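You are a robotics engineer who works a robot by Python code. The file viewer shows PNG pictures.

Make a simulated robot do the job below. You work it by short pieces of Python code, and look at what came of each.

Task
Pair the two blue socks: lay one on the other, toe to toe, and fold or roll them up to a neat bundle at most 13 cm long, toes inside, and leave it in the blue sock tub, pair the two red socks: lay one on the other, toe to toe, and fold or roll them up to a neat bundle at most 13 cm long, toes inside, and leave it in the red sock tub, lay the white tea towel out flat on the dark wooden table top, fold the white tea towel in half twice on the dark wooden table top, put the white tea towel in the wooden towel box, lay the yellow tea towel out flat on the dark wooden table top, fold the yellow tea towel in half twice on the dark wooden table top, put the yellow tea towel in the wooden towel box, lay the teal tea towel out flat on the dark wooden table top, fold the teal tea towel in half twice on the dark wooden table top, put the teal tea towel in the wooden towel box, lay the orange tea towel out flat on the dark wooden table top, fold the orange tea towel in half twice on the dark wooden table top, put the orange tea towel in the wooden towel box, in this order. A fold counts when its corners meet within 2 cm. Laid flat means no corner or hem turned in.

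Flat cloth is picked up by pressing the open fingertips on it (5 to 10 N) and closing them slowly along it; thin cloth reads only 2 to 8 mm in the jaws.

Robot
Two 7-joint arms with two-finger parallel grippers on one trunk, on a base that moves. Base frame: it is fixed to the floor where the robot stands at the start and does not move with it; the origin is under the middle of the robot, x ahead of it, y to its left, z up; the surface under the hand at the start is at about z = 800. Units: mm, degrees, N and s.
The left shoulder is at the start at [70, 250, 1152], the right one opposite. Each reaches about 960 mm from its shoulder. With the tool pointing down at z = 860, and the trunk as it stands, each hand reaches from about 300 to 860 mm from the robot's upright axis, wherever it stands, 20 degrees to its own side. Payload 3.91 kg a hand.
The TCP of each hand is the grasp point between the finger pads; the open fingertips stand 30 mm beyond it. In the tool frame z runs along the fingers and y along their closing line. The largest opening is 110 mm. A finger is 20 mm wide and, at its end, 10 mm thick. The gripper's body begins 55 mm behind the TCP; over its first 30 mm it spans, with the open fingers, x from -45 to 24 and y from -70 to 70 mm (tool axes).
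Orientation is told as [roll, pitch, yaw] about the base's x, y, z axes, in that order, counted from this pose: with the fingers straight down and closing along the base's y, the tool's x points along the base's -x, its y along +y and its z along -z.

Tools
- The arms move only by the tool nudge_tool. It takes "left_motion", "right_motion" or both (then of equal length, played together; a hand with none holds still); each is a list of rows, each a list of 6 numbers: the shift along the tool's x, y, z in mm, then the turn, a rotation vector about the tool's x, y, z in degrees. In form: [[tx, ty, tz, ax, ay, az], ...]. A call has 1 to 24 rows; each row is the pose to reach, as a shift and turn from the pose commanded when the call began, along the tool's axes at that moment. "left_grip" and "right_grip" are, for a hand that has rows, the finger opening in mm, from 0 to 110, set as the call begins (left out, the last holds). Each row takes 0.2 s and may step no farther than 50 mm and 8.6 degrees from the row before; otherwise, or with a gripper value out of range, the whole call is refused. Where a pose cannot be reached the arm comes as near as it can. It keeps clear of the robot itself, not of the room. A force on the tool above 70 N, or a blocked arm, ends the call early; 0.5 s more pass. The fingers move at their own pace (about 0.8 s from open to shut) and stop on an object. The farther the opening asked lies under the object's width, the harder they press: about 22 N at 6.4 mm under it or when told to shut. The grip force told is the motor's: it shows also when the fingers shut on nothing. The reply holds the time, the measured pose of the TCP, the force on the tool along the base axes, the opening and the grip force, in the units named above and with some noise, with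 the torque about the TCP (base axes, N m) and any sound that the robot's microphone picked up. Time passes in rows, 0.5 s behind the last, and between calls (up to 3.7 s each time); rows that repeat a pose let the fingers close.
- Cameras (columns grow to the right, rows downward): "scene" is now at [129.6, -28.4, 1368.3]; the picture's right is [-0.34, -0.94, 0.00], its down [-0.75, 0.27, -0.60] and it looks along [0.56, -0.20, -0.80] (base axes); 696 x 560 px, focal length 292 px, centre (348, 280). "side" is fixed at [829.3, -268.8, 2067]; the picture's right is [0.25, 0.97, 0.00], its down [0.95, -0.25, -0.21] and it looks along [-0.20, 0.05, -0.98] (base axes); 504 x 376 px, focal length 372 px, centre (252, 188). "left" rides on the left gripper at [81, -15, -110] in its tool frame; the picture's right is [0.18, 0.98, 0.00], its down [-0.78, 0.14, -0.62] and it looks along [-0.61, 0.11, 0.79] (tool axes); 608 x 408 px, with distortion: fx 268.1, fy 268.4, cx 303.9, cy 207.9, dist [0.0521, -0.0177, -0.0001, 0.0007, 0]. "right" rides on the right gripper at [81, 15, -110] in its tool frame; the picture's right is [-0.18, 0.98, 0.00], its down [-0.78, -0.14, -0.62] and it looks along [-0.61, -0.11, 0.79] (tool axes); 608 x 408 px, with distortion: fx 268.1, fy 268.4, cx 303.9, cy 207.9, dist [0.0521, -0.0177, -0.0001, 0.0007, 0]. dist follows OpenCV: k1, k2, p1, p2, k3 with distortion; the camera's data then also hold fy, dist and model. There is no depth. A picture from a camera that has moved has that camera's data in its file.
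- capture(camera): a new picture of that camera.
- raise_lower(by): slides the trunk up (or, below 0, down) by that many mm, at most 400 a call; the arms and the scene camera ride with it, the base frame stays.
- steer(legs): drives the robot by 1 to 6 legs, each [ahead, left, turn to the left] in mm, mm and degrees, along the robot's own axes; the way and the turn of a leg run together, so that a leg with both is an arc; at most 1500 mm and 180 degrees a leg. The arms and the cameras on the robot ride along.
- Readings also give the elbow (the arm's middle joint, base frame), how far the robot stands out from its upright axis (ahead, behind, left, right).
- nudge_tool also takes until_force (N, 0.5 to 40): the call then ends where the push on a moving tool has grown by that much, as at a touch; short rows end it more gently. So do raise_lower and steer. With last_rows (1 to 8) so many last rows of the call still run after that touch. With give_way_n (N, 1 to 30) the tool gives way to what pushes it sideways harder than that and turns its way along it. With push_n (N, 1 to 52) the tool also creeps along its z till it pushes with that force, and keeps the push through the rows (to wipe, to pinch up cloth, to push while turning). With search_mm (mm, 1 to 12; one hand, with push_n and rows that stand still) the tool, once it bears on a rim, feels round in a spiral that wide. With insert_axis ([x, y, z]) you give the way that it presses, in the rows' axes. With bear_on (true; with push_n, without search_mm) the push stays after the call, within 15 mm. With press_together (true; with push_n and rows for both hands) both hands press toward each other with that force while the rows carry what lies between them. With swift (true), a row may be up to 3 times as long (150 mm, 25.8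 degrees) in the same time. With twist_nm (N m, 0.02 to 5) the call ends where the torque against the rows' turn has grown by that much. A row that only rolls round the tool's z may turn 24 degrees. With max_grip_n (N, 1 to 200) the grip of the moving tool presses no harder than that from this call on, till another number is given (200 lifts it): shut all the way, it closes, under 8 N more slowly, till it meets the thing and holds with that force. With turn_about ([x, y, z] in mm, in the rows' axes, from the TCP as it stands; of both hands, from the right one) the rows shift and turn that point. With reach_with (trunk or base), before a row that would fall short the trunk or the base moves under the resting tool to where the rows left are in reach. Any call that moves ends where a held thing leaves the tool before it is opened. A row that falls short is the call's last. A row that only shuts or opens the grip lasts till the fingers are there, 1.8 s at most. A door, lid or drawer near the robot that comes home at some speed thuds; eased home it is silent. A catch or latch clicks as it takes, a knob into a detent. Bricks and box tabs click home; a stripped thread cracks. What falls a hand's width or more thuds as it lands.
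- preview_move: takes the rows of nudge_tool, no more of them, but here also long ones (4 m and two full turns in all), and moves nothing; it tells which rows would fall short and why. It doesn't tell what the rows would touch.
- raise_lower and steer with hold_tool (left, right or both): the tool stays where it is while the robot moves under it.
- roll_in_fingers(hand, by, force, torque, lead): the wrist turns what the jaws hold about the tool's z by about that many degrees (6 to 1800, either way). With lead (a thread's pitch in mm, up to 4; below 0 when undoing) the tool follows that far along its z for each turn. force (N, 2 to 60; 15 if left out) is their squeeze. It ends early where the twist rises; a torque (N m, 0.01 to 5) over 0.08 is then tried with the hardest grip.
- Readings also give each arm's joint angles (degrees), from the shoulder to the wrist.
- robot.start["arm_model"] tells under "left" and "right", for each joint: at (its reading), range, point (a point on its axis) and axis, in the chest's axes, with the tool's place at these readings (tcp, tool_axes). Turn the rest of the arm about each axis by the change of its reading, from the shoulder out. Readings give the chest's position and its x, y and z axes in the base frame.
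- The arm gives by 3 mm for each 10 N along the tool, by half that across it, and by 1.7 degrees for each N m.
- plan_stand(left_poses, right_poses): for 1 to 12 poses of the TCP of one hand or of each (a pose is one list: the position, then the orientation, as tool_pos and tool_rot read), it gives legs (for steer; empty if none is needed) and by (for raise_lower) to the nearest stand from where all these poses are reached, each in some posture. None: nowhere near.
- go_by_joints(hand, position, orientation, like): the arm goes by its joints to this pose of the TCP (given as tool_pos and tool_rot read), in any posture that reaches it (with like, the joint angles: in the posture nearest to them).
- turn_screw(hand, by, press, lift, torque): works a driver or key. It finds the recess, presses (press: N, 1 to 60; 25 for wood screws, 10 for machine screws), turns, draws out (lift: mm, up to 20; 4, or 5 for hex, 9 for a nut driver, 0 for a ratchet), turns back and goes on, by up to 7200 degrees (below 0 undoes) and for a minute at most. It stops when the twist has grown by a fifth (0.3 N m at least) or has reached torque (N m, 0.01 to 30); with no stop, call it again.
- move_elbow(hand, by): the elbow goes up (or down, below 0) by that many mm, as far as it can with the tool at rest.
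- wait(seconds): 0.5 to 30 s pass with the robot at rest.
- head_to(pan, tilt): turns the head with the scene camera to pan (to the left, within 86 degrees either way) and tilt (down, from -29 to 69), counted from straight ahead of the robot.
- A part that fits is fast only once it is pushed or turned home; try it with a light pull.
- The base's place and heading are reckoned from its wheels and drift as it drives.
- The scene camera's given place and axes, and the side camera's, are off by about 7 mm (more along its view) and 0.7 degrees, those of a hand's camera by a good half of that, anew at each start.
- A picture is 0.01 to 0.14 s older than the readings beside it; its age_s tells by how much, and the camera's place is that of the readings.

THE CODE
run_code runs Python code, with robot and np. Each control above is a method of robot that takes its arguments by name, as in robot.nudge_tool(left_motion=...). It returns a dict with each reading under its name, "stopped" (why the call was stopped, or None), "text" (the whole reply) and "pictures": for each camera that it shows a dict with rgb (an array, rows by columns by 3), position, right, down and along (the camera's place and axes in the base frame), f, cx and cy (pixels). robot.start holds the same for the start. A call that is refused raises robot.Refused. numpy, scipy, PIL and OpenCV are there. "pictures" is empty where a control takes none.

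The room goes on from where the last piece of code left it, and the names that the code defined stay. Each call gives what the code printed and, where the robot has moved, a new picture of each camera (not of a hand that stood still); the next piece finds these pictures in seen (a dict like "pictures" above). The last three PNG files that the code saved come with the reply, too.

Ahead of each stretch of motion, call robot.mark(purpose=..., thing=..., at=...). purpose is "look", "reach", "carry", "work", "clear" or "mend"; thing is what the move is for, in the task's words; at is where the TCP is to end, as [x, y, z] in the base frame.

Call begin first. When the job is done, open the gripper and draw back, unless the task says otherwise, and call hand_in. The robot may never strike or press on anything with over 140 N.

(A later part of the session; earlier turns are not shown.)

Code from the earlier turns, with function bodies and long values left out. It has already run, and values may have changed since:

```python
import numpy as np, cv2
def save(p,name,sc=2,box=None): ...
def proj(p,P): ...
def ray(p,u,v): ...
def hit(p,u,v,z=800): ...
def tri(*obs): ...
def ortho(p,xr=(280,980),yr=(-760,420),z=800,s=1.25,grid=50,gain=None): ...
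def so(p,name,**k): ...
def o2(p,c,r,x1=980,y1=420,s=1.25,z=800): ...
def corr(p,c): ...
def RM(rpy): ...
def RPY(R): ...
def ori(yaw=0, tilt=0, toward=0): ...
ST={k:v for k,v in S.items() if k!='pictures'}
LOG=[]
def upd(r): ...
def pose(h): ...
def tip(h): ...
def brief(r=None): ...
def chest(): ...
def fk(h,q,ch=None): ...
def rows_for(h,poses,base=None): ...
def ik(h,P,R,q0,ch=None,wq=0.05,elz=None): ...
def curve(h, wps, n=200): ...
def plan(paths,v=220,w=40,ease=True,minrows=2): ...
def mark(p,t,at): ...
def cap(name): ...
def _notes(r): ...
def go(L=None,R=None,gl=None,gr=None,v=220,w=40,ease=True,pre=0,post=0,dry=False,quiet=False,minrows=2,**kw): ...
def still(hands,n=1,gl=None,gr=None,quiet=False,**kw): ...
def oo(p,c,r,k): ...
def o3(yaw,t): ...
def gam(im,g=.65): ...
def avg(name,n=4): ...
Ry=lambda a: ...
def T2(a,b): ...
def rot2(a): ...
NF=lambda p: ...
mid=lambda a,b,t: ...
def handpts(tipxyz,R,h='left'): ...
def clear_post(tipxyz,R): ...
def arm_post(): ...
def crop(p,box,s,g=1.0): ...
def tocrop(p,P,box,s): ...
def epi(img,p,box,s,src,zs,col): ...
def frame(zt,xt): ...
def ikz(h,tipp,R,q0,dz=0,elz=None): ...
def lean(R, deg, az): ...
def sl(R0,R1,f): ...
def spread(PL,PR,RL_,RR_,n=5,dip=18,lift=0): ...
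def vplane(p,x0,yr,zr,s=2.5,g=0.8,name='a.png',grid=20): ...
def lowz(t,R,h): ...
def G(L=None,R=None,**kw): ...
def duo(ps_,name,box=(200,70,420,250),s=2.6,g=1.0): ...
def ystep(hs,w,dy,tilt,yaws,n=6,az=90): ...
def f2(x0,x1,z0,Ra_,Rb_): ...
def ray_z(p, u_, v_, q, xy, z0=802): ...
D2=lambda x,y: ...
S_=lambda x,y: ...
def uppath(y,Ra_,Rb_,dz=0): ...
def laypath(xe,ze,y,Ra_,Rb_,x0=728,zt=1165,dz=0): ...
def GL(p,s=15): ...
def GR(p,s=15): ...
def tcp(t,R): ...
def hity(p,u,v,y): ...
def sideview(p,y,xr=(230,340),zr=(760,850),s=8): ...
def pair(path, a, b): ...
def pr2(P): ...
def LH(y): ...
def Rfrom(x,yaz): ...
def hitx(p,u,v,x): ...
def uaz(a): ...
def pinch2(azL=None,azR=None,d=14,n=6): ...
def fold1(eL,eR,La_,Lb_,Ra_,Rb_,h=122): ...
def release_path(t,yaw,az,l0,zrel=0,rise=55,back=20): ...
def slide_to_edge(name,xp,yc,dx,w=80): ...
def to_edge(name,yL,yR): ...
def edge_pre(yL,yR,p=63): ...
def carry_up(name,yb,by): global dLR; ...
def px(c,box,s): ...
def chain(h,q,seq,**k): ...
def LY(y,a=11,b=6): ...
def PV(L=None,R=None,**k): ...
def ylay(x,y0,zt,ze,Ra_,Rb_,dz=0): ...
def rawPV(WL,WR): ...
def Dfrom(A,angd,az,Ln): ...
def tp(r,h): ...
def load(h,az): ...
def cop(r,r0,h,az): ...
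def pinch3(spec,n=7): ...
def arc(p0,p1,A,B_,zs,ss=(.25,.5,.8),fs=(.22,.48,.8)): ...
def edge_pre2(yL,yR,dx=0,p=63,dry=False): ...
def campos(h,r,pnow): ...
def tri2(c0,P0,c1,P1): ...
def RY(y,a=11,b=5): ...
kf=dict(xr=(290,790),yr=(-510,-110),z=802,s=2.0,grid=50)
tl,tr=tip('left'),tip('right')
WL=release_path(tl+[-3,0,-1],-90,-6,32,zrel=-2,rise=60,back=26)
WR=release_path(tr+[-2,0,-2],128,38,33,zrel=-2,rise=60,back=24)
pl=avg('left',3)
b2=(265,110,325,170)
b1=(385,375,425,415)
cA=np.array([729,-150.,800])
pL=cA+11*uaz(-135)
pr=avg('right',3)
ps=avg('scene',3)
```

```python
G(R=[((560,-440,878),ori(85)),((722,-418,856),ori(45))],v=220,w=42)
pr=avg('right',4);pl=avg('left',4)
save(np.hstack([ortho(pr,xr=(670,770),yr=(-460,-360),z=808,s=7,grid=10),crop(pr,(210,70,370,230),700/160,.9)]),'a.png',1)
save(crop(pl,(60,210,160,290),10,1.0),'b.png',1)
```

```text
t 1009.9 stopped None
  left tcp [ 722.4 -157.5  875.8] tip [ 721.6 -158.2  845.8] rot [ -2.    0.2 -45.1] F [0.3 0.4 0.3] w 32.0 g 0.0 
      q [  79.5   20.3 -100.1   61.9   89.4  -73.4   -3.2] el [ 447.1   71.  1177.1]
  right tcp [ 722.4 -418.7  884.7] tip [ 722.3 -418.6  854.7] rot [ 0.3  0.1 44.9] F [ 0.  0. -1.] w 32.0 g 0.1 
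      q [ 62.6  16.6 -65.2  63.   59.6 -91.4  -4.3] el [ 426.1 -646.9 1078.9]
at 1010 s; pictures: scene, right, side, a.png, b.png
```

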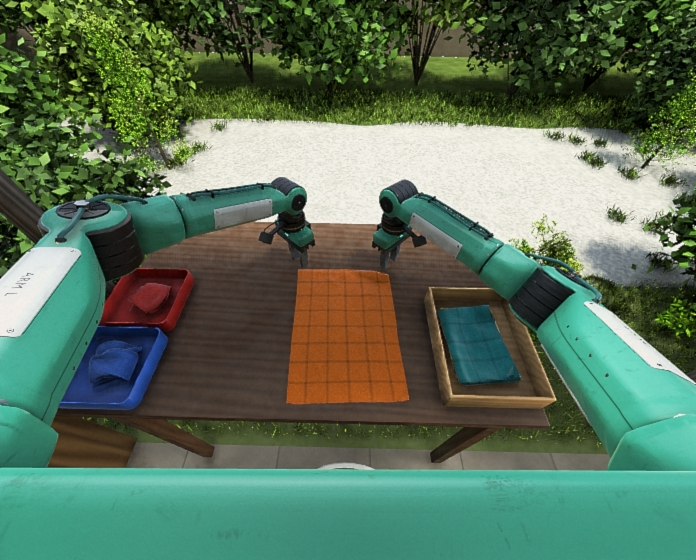

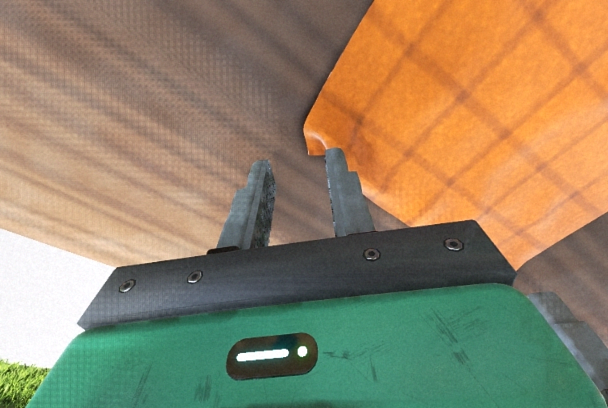

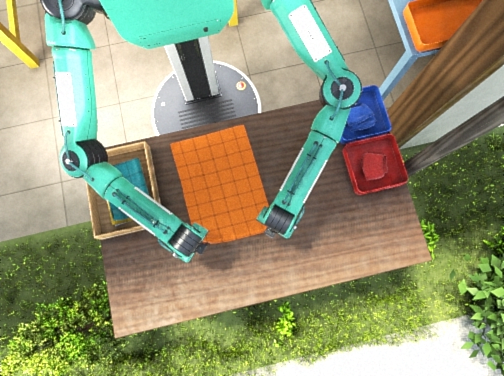

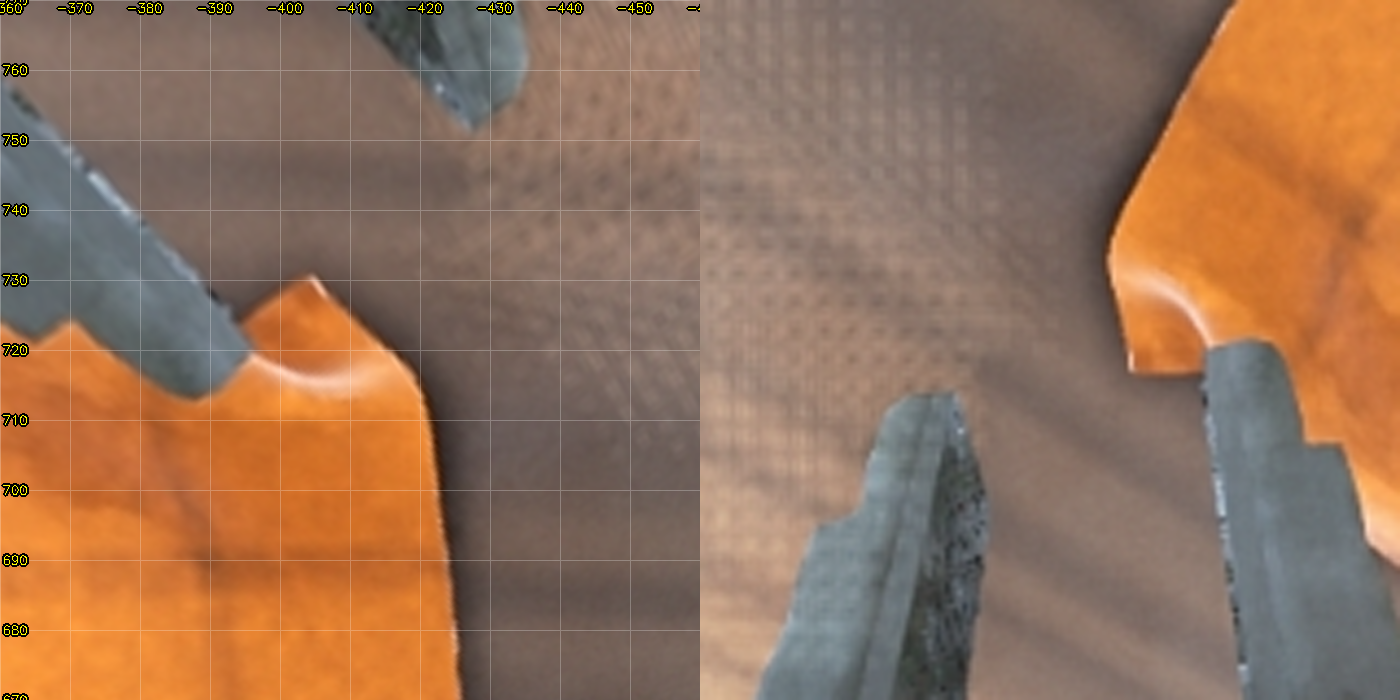

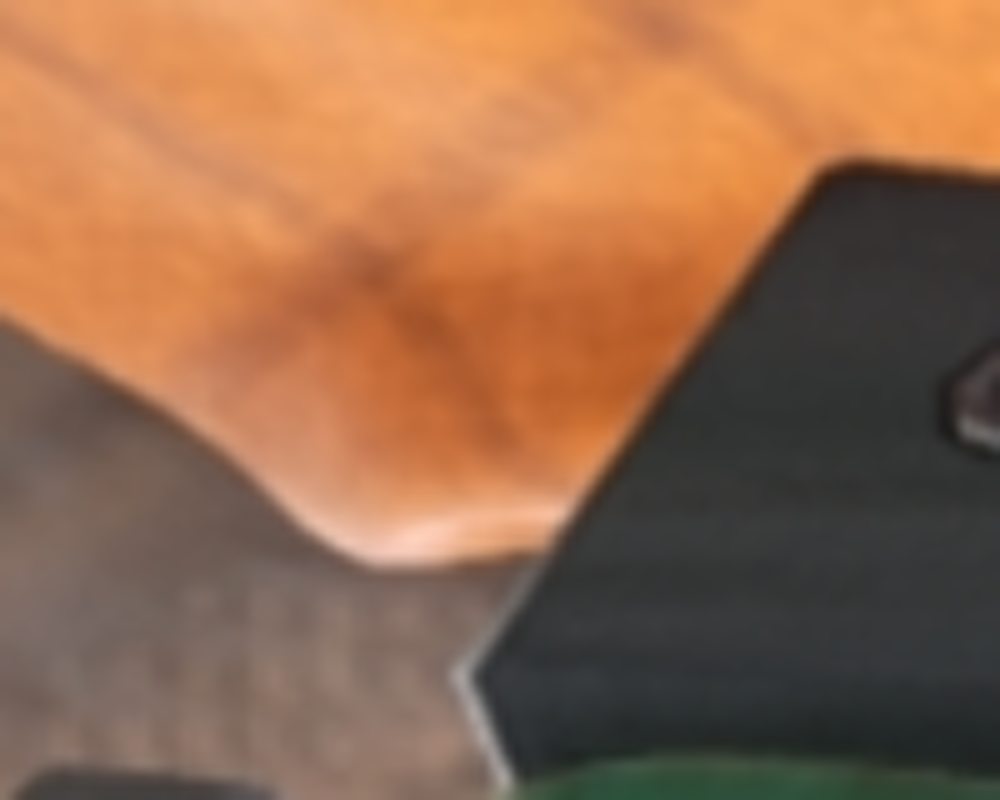

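```python
mark('work','orange tea towel',(734,-421,808))
G(R=[((727,-408,828),ori(66)),((727,-405.5,811),ori(74))],gr=0,v=90,quiet=True)
still(['right'],2,push_n=3,quiet=True);t=tip('right');print(t,ST['right_wrist_force'])
go(R=[(t+[5,-8,0],ori(60)),(t+[7.5,-16,0],ori(45))],v=30,w=35,push_n=3,quiet=True);print(tip('right'),ST['right_wrist_force'])
t=tip('right')
mark('clear','orange tea towel',(726,-415,852))
G(R=[(t+[0,0,20],ori(45)),((726,-415,853),ori(44))],gr=32,v=130,quiet=True)
pr=avg('right',4);pl=avg('left',4);ps=avg('scene',4)
save(np.hstack([ortho(pr,xr=(670,770),yr=(-460,-360),z=808,s=7,grid=10),crop(pr,(210,70,370,230),700/160,.9)]),'a.png',1)
save(np.hstack([crop(pl,(60,210,160,290),7,1.0),crop(ps,(360,255,400,287),17.5,.8)]),'b.png',1)
```

```text
[ 727.2 -405.8  808.9] [0.5, -0.2, -0.2]
[ 734.4 -421.4  808.8] [0.7, 1.6, 2.7]
at 1015 s; pictures: scene, right, side, a.png, b.png
```

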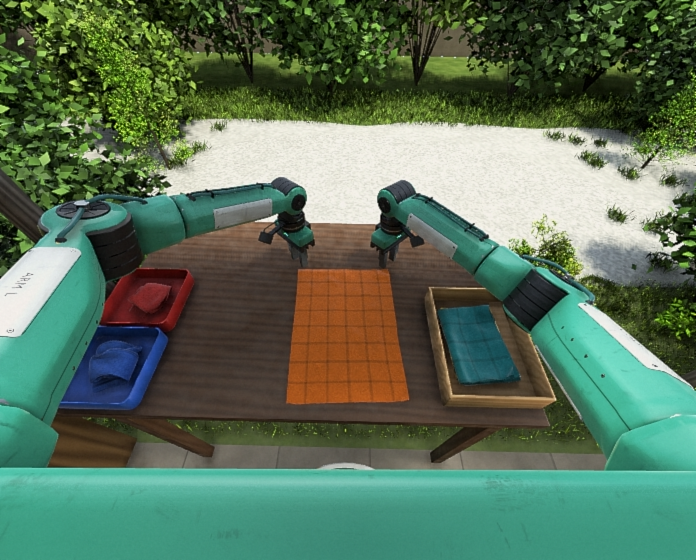

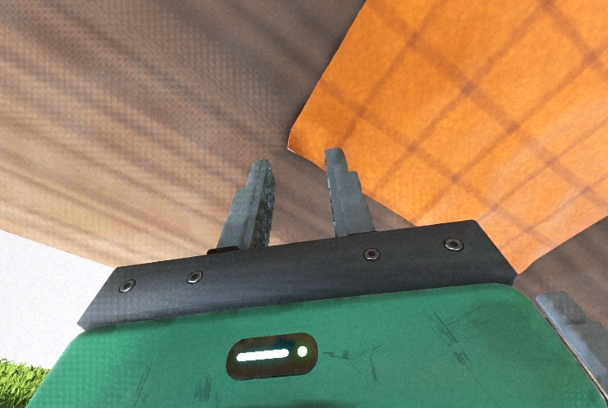

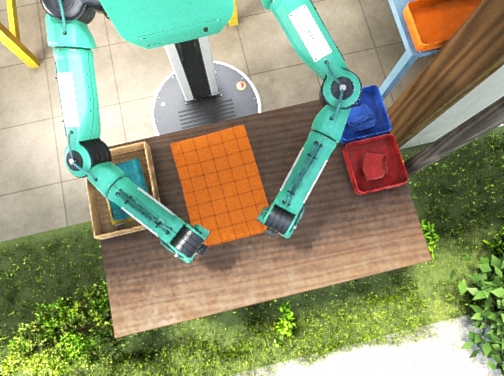

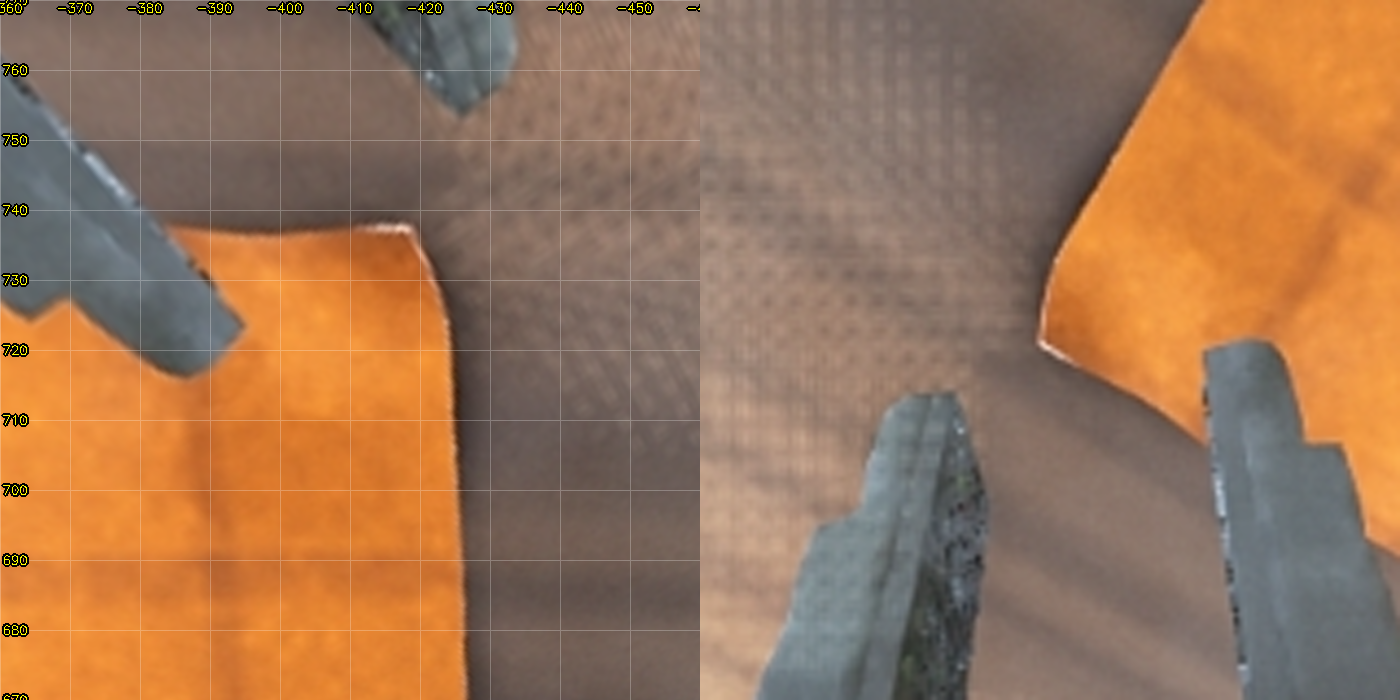

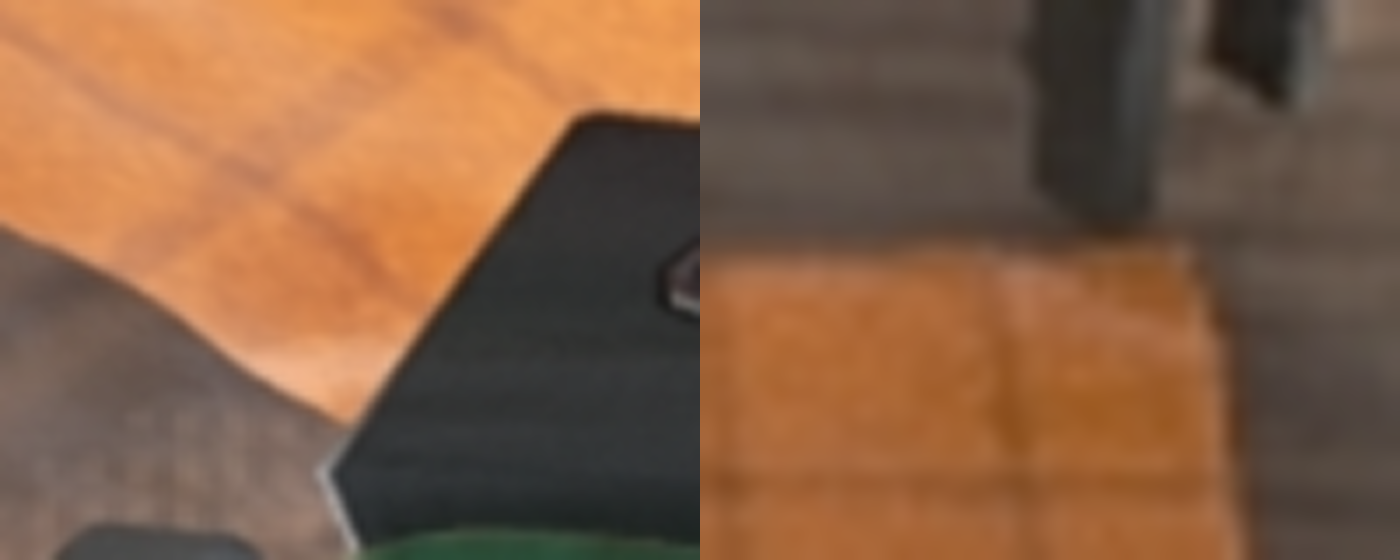

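```python
for i in range(6): cap('side')
ps=avg('scene',5);pd=avg('side',3);pl=avg('left',3);pr=avg('right',3)
save(np.hstack([ortho(pd,**kf),ortho(ps,**kf)]),'b.png',1)
A_=ortho(pl,xr=(690,770),yr=(-190,-110),z=800,s=7,grid=10)
B_=ortho(pr,xr=(690,770),yr=(-460,-380),z=809,s=7,grid=10)
C_=ortho(ps,xr=(300,380),yr=(-210,-130),z=802,s=7,grid=10,gain=.7)
D_=ortho(ps,xr=(300,380),yr=(-470,-390),z=802,s=7,grid=10,gain=.7)
save(np.vstack([np.hstack([A_,B_]),np.hstack([C_,D_])]),'a.png',1)
```

```text
at 1015 s; pictures: b.png, a.png
```

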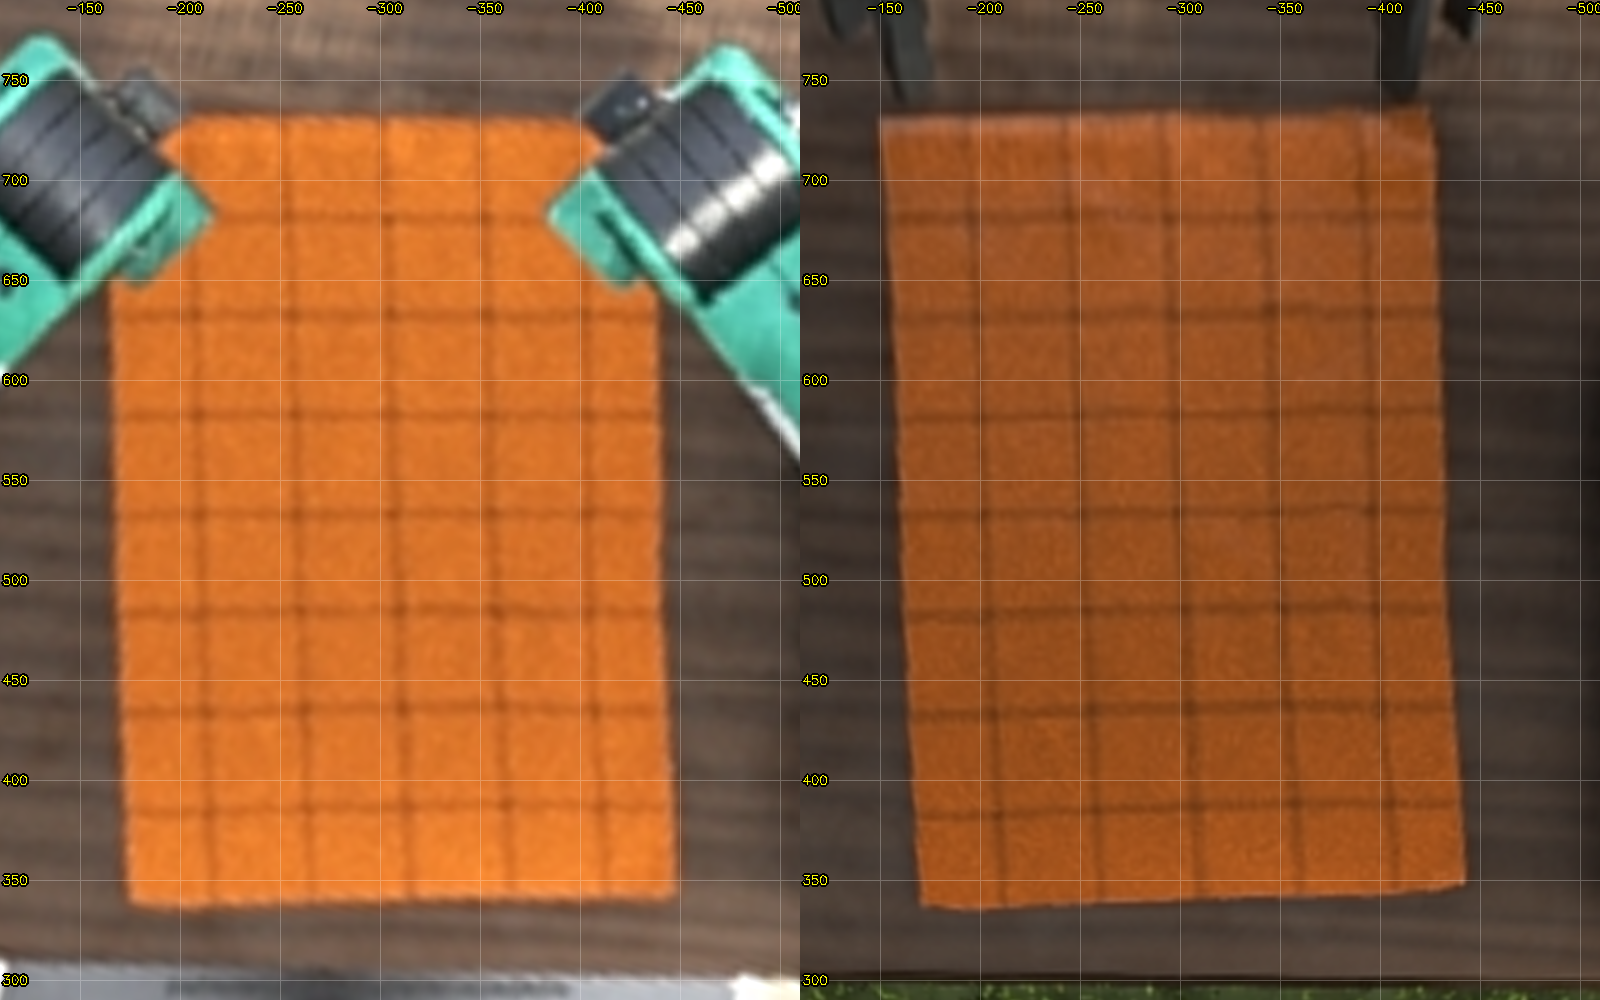

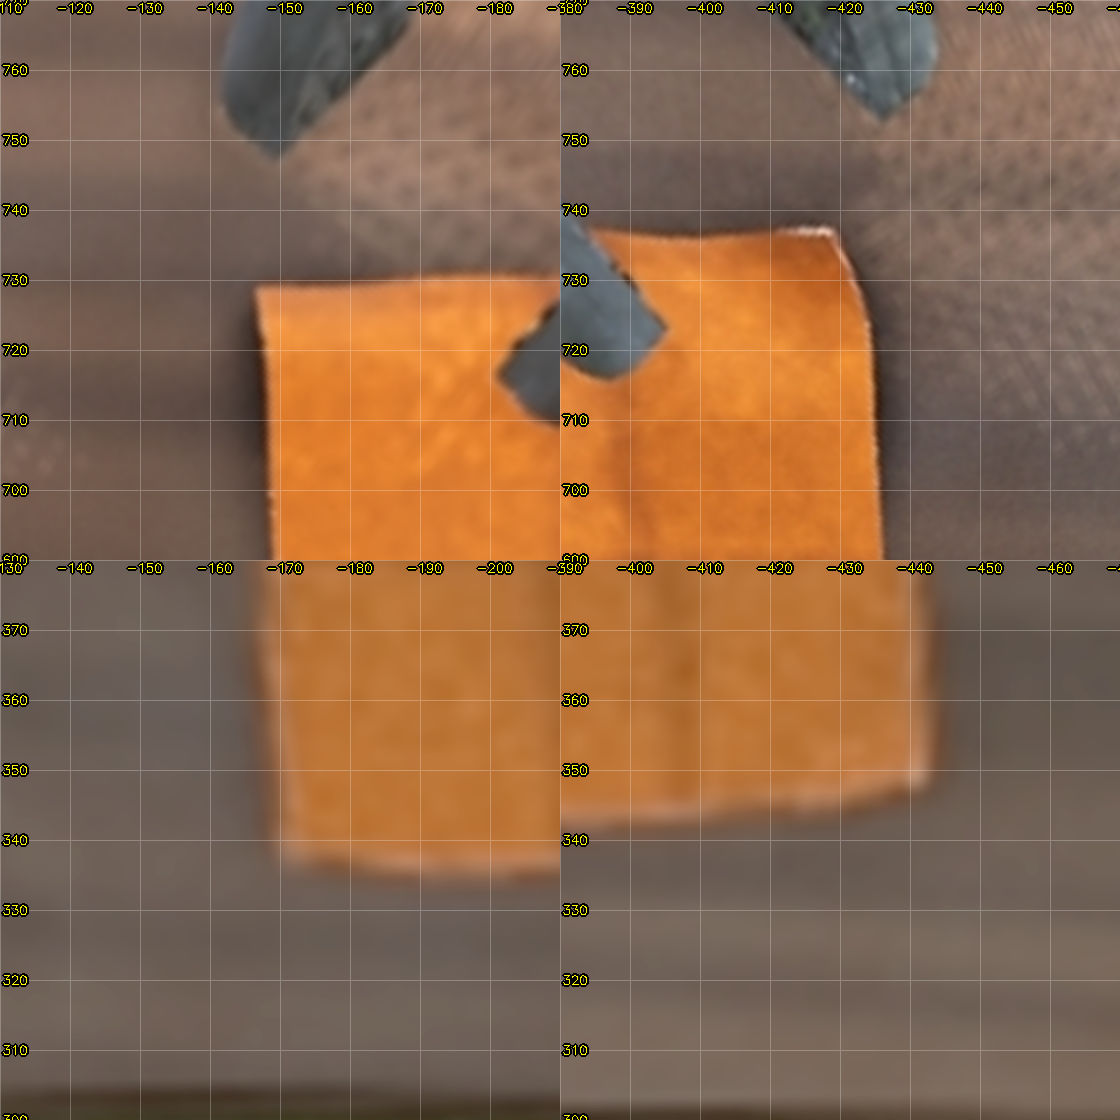

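```python
cA=np.array([729,-146.7,800.]);cB=np.array([736.5,-423,800.])
pL=cA+9.5*uaz(-132);pR=cB+10*uaz(138)
r0=LOG[-1]
mark('reach','orange tea towel',pL)
G(L=[((pL[0],pL[1],803),ori(-42,2,-132))],R=[((pR[0],pR[1],812),ori(48,1.8,138))],gl=29,gr=29,v=110,quiet=True)
still(['left','right'],4,push_n=6,quiet=True)
print(tip('left'),cop(LOG[-1],r0,'left',-132));print(tip('right'),cop(LOG[-1],r0,'right',138))
pr=avg('right',3);pl=avg('left',3)
save(np.hstack([crop(pl,(240,100,380,240),5,.9),crop(pr,(230,100,370,240),5,.9)]),'a.png',1)
```

```text
[ 722.8 -153.4  799.4] lean 1.9 w 28.9 z 799.4 Fz 5.3 Fu -0.5 cop 16.2
[ 729.6 -415.5  808.3] lean 1.7 w 29.1 z 808.3 Fz 8.0 Fu 0.4 cop 7.7
at 1018 s; pictures: scene, right, left, side, a.png
```

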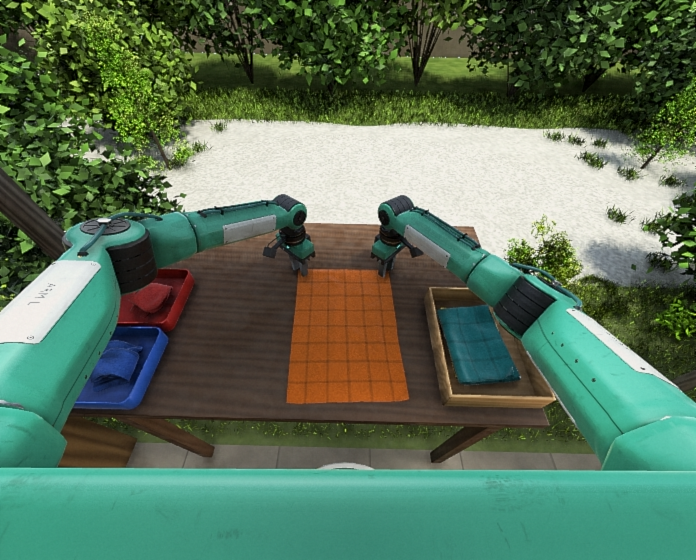

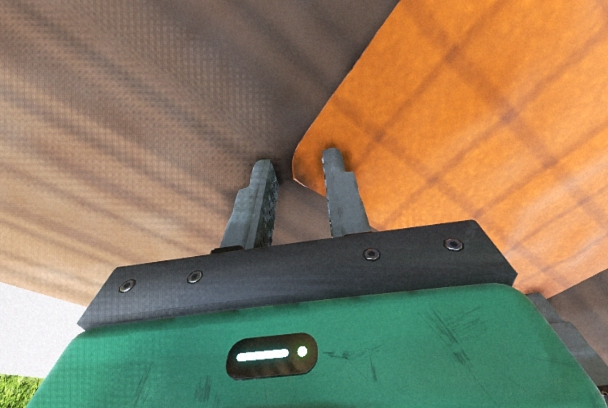

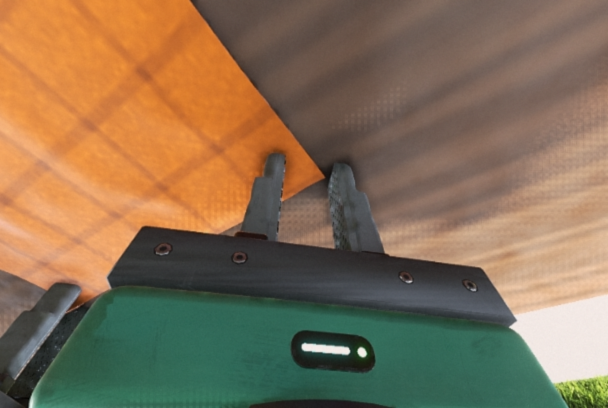

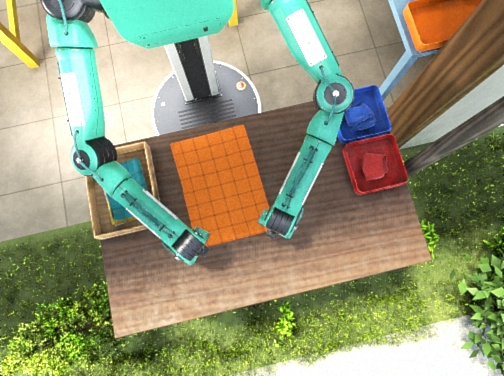

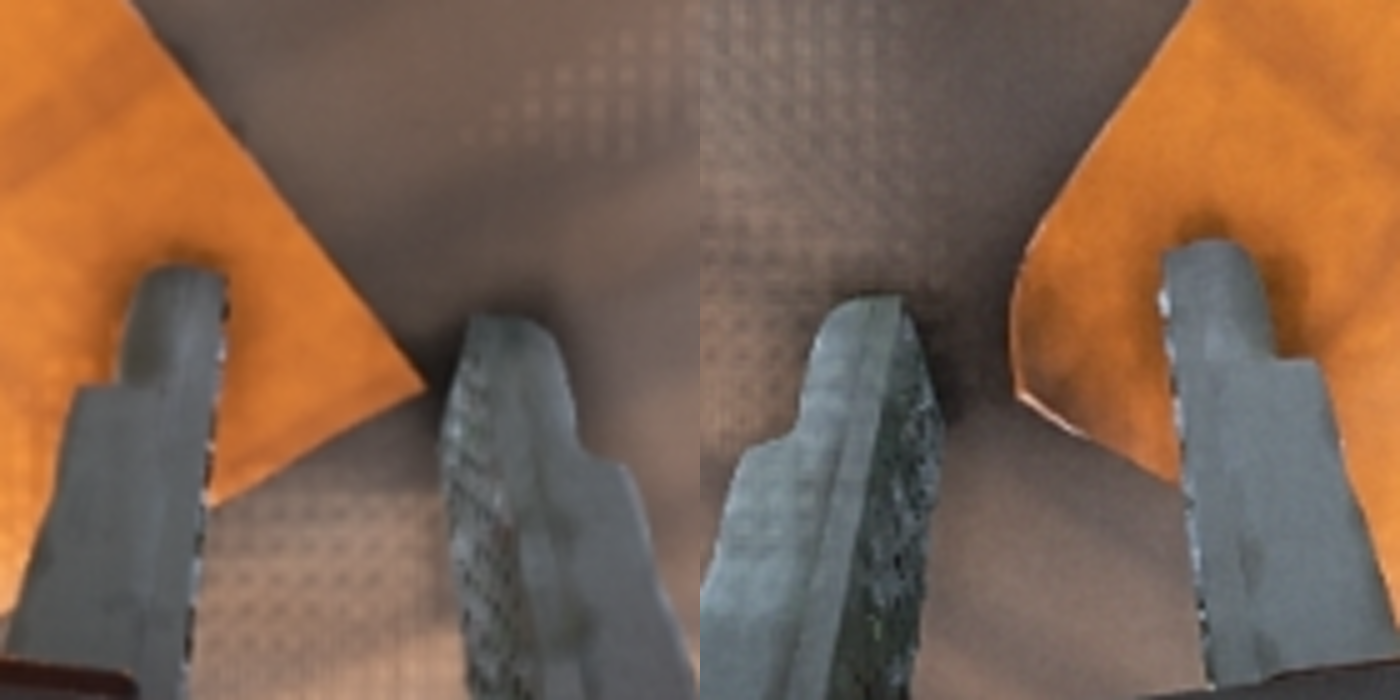

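```python
pinch3({'left':(-132,[0]*6,[5,8.5,11.5,13,13,13]),'right':(138,[0]*6,[5,8.5,11.5,13,13,13])},n=6)
ps=avg('scene',5)
C_=ortho(ps,xr=(300,380),yr=(-210,-130),z=802,s=7,grid=10,gain=.7)
D_=ortho(ps,xr=(300,380),yr=(-470,-390),z=802,s=7,grid=10,gain=.7)
save(np.hstack([C_,D_]),'a.png',1)
```

```text
t 1018.9 stopped None
  left tcp [ 715.3 -162.3  829.9] tip [ 714.6 -163.   799.9] rot [ -1.9   0.  -42. ] F [1.4 1.6 6.6] w 1.8 g 21.8 
      q [ 75.2  18.9 -99.9  59.3  86.8 -70.2  -0.5] el [ 444.2   61.1 1149.1]
  right tcp [ 721.3 -408.4  838.5] tip [ 720.8 -408.   808.5] rot [ 1.2  0.  47.7] F [ 2.1 -1.3  5.5] w 1.8 g 22.1 
      q [ 59.3  13.6 -64.1  57.5  56.8 -87.7  -9.6] el [ 419.1 -626.1 1057.1]
at 1019 s; pictures: scene, right, left, side, a.png
```

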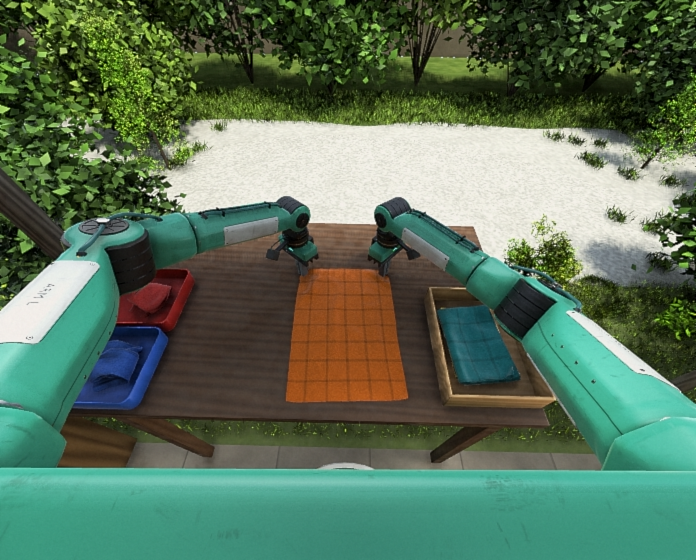

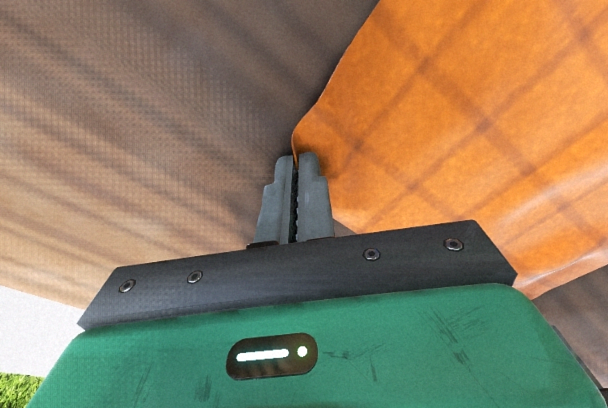

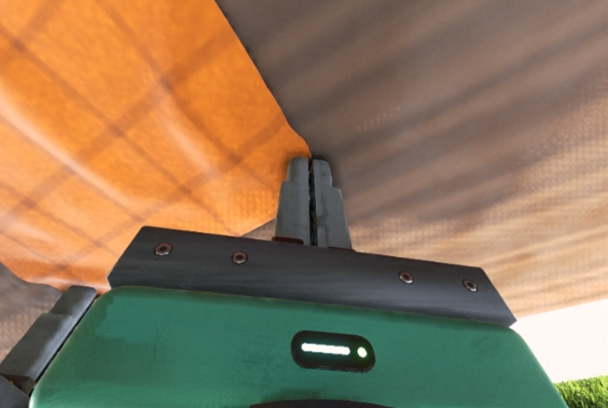

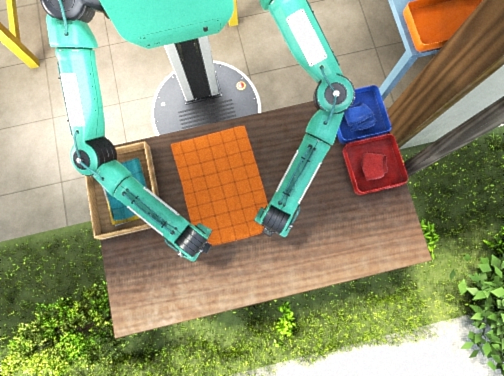

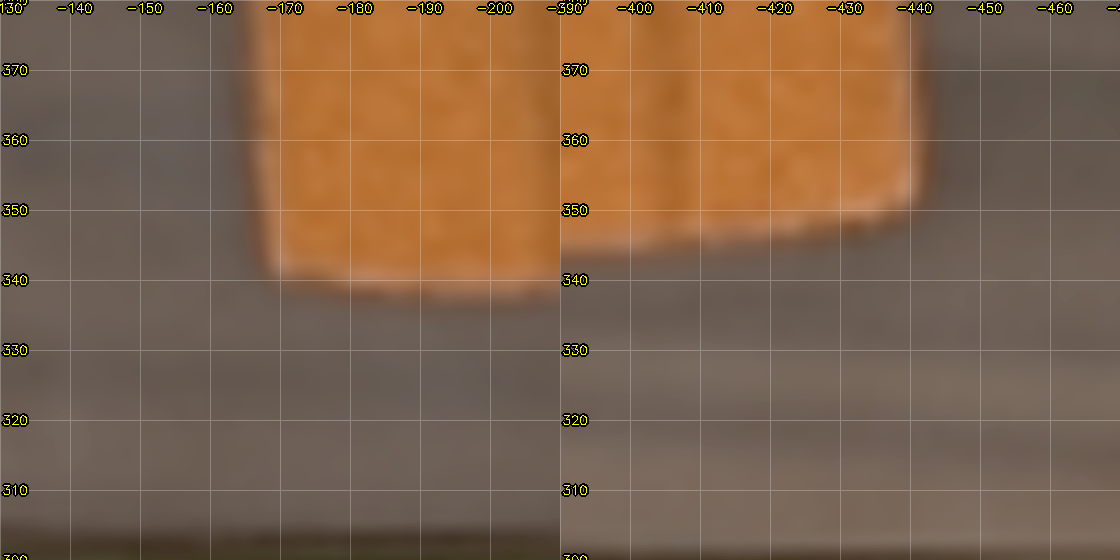

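```python
eL=(355.2,-180.5,815);eR=(360,-422.5,821)
WL,WR=fold1(eL,eR,pose('left')[1],ori(-132,33,-42),pose('right')[1],ori(138,33,48))
mark('work','orange tea towel',eL)
G(L=WL,R=WR,v=170,w=40,max_grip_n=200)
pr=avg('right',3);pl=avg('left',3);ps=avg('scene',3)
A_=ortho(pl,xr=(315,395),yr=(-225,-145),z=799,s=7,grid=10)
B_=ortho(pr,xr=(320,400),yr=(-460,-380),z=805.5,s=7,grid=10)
save(np.hstack([A_,B_]),'a.png',1)
so(ps,'b.png',gain=.8,xr=(290,600),yr=(-480,-120),z=802,s=3,grid=50)
```

```text
t 1022.4 stopped None
  left tcp [ 341.9 -170.7  837.6] tip [ 354.1 -181.7  812.5] rot [  33.1    0.  -132.1] F [-0.1  0.2  1.3] w 1.6 g 21.9 
      q [  67.7   48.4 -124.4  137.2    5.5  -58.   -14.5] el [ 323.8  238.1 1134.1]
  right tcp [ 347.8 -434.4  844.4] tip [ 358.5 -422.2  819.2] rot [-32.7  -0.6 137.9] F [ 0.1  0.2 -0.3] w 1.8 g 22.2 
      q [ 34.2  56.4 -84.2 137.2  18.7 -58.2 -49. ] el [ 213.9 -873.1 1054.1]
at 1022 s; pictures: scene, right, left, side, a.png, b.png
```

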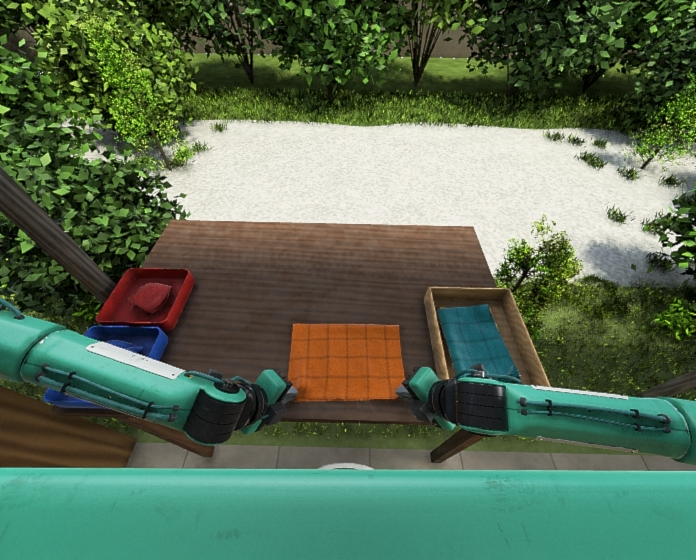

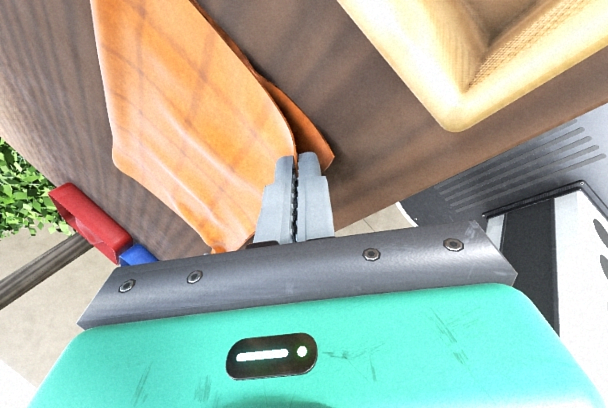

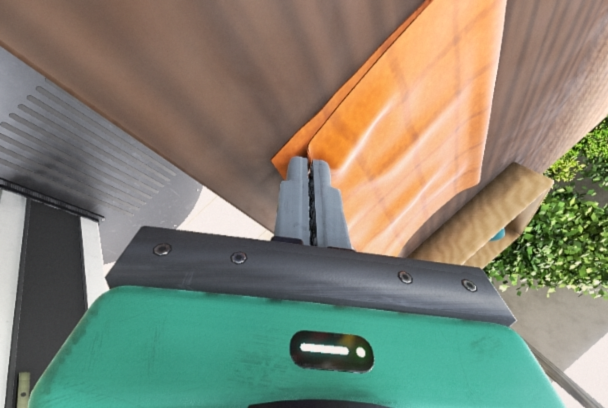

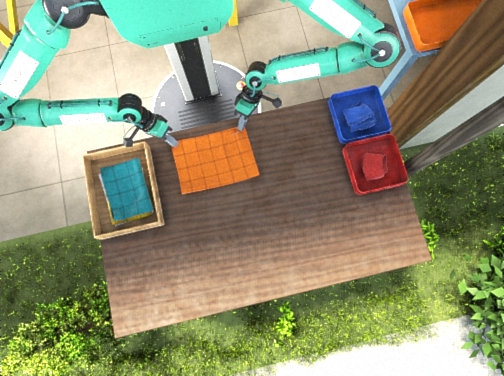

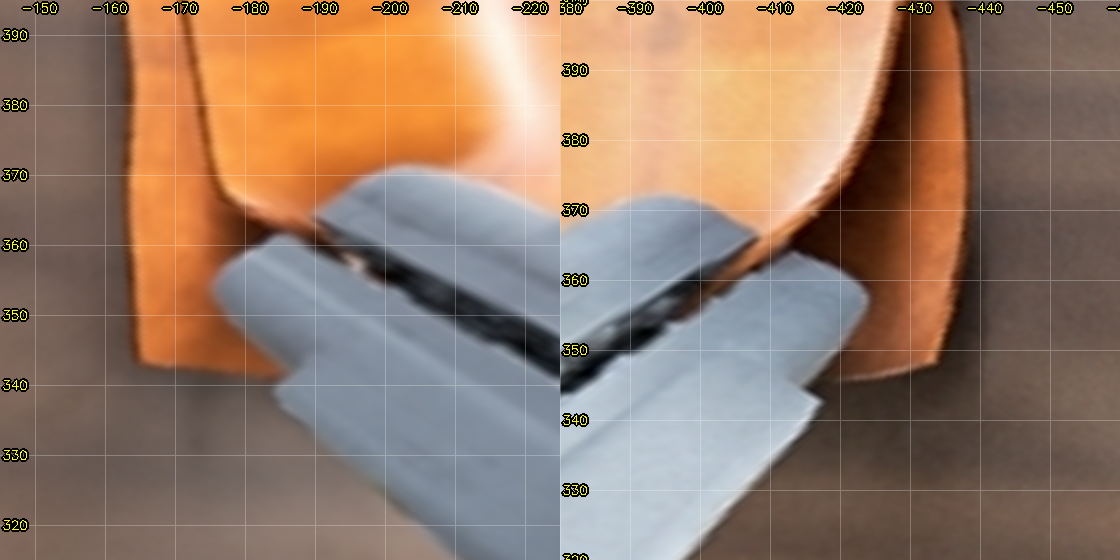

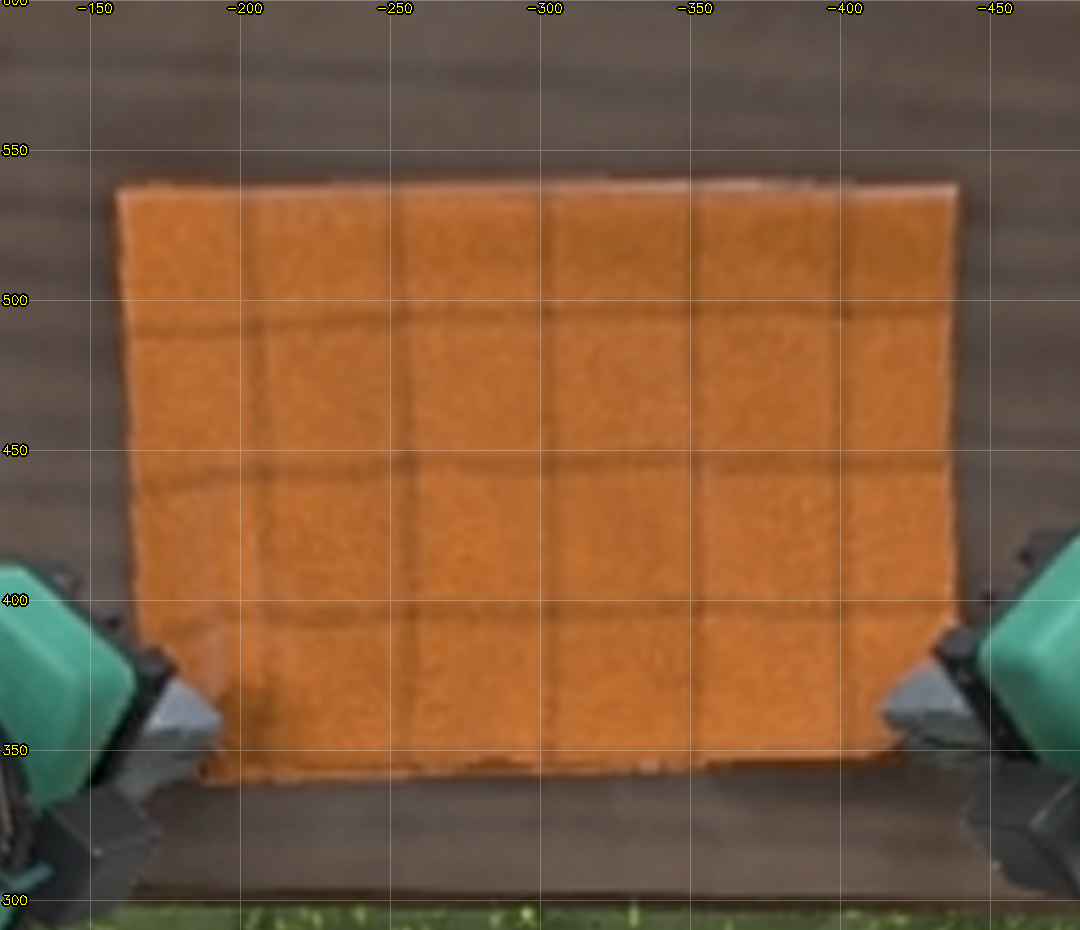

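```python
brief()
```

```text
t 1022.4 stopped None
  left tcp [ 341.9 -170.7  837.6] tip [ 354.1 -181.7  812.5] rot [  33.1    0.  -132.1] F [-0.1  0.2  1.3] w 1.6 g 21.9 
      q [  67.7   48.4 -124.4  137.2    5.5  -58.   -14.5] el [ 323.8  238.1 1134.1]
  right tcp [ 347.8 -434.4  844.4] tip [ 358.5 -422.2  819.2] rot [-32.7  -0.6 137.9] F [ 0.1  0.2 -0.3] w 1.8 g 22.2 
      q [ 34.2  56.4 -84.2 137.2  18.7 -58.2 -49. ] el [ 213.9 -873.1 1054.1]
at 1022 s; pictures: none, as the robot has not moved
```

```python
ps_=avg('scene',4);pl_=avg('left',3);pr_=avg('right',3)
so(ps_,'a.png',xr=(290,600),yr=(-500,-110),z=803,s=2.6,grid=50)
save(pl_,'b.png',2);save(pr_,'c.png',2)
```

```text
at 1022 s; pictures: a.png, b.png, c.png
```

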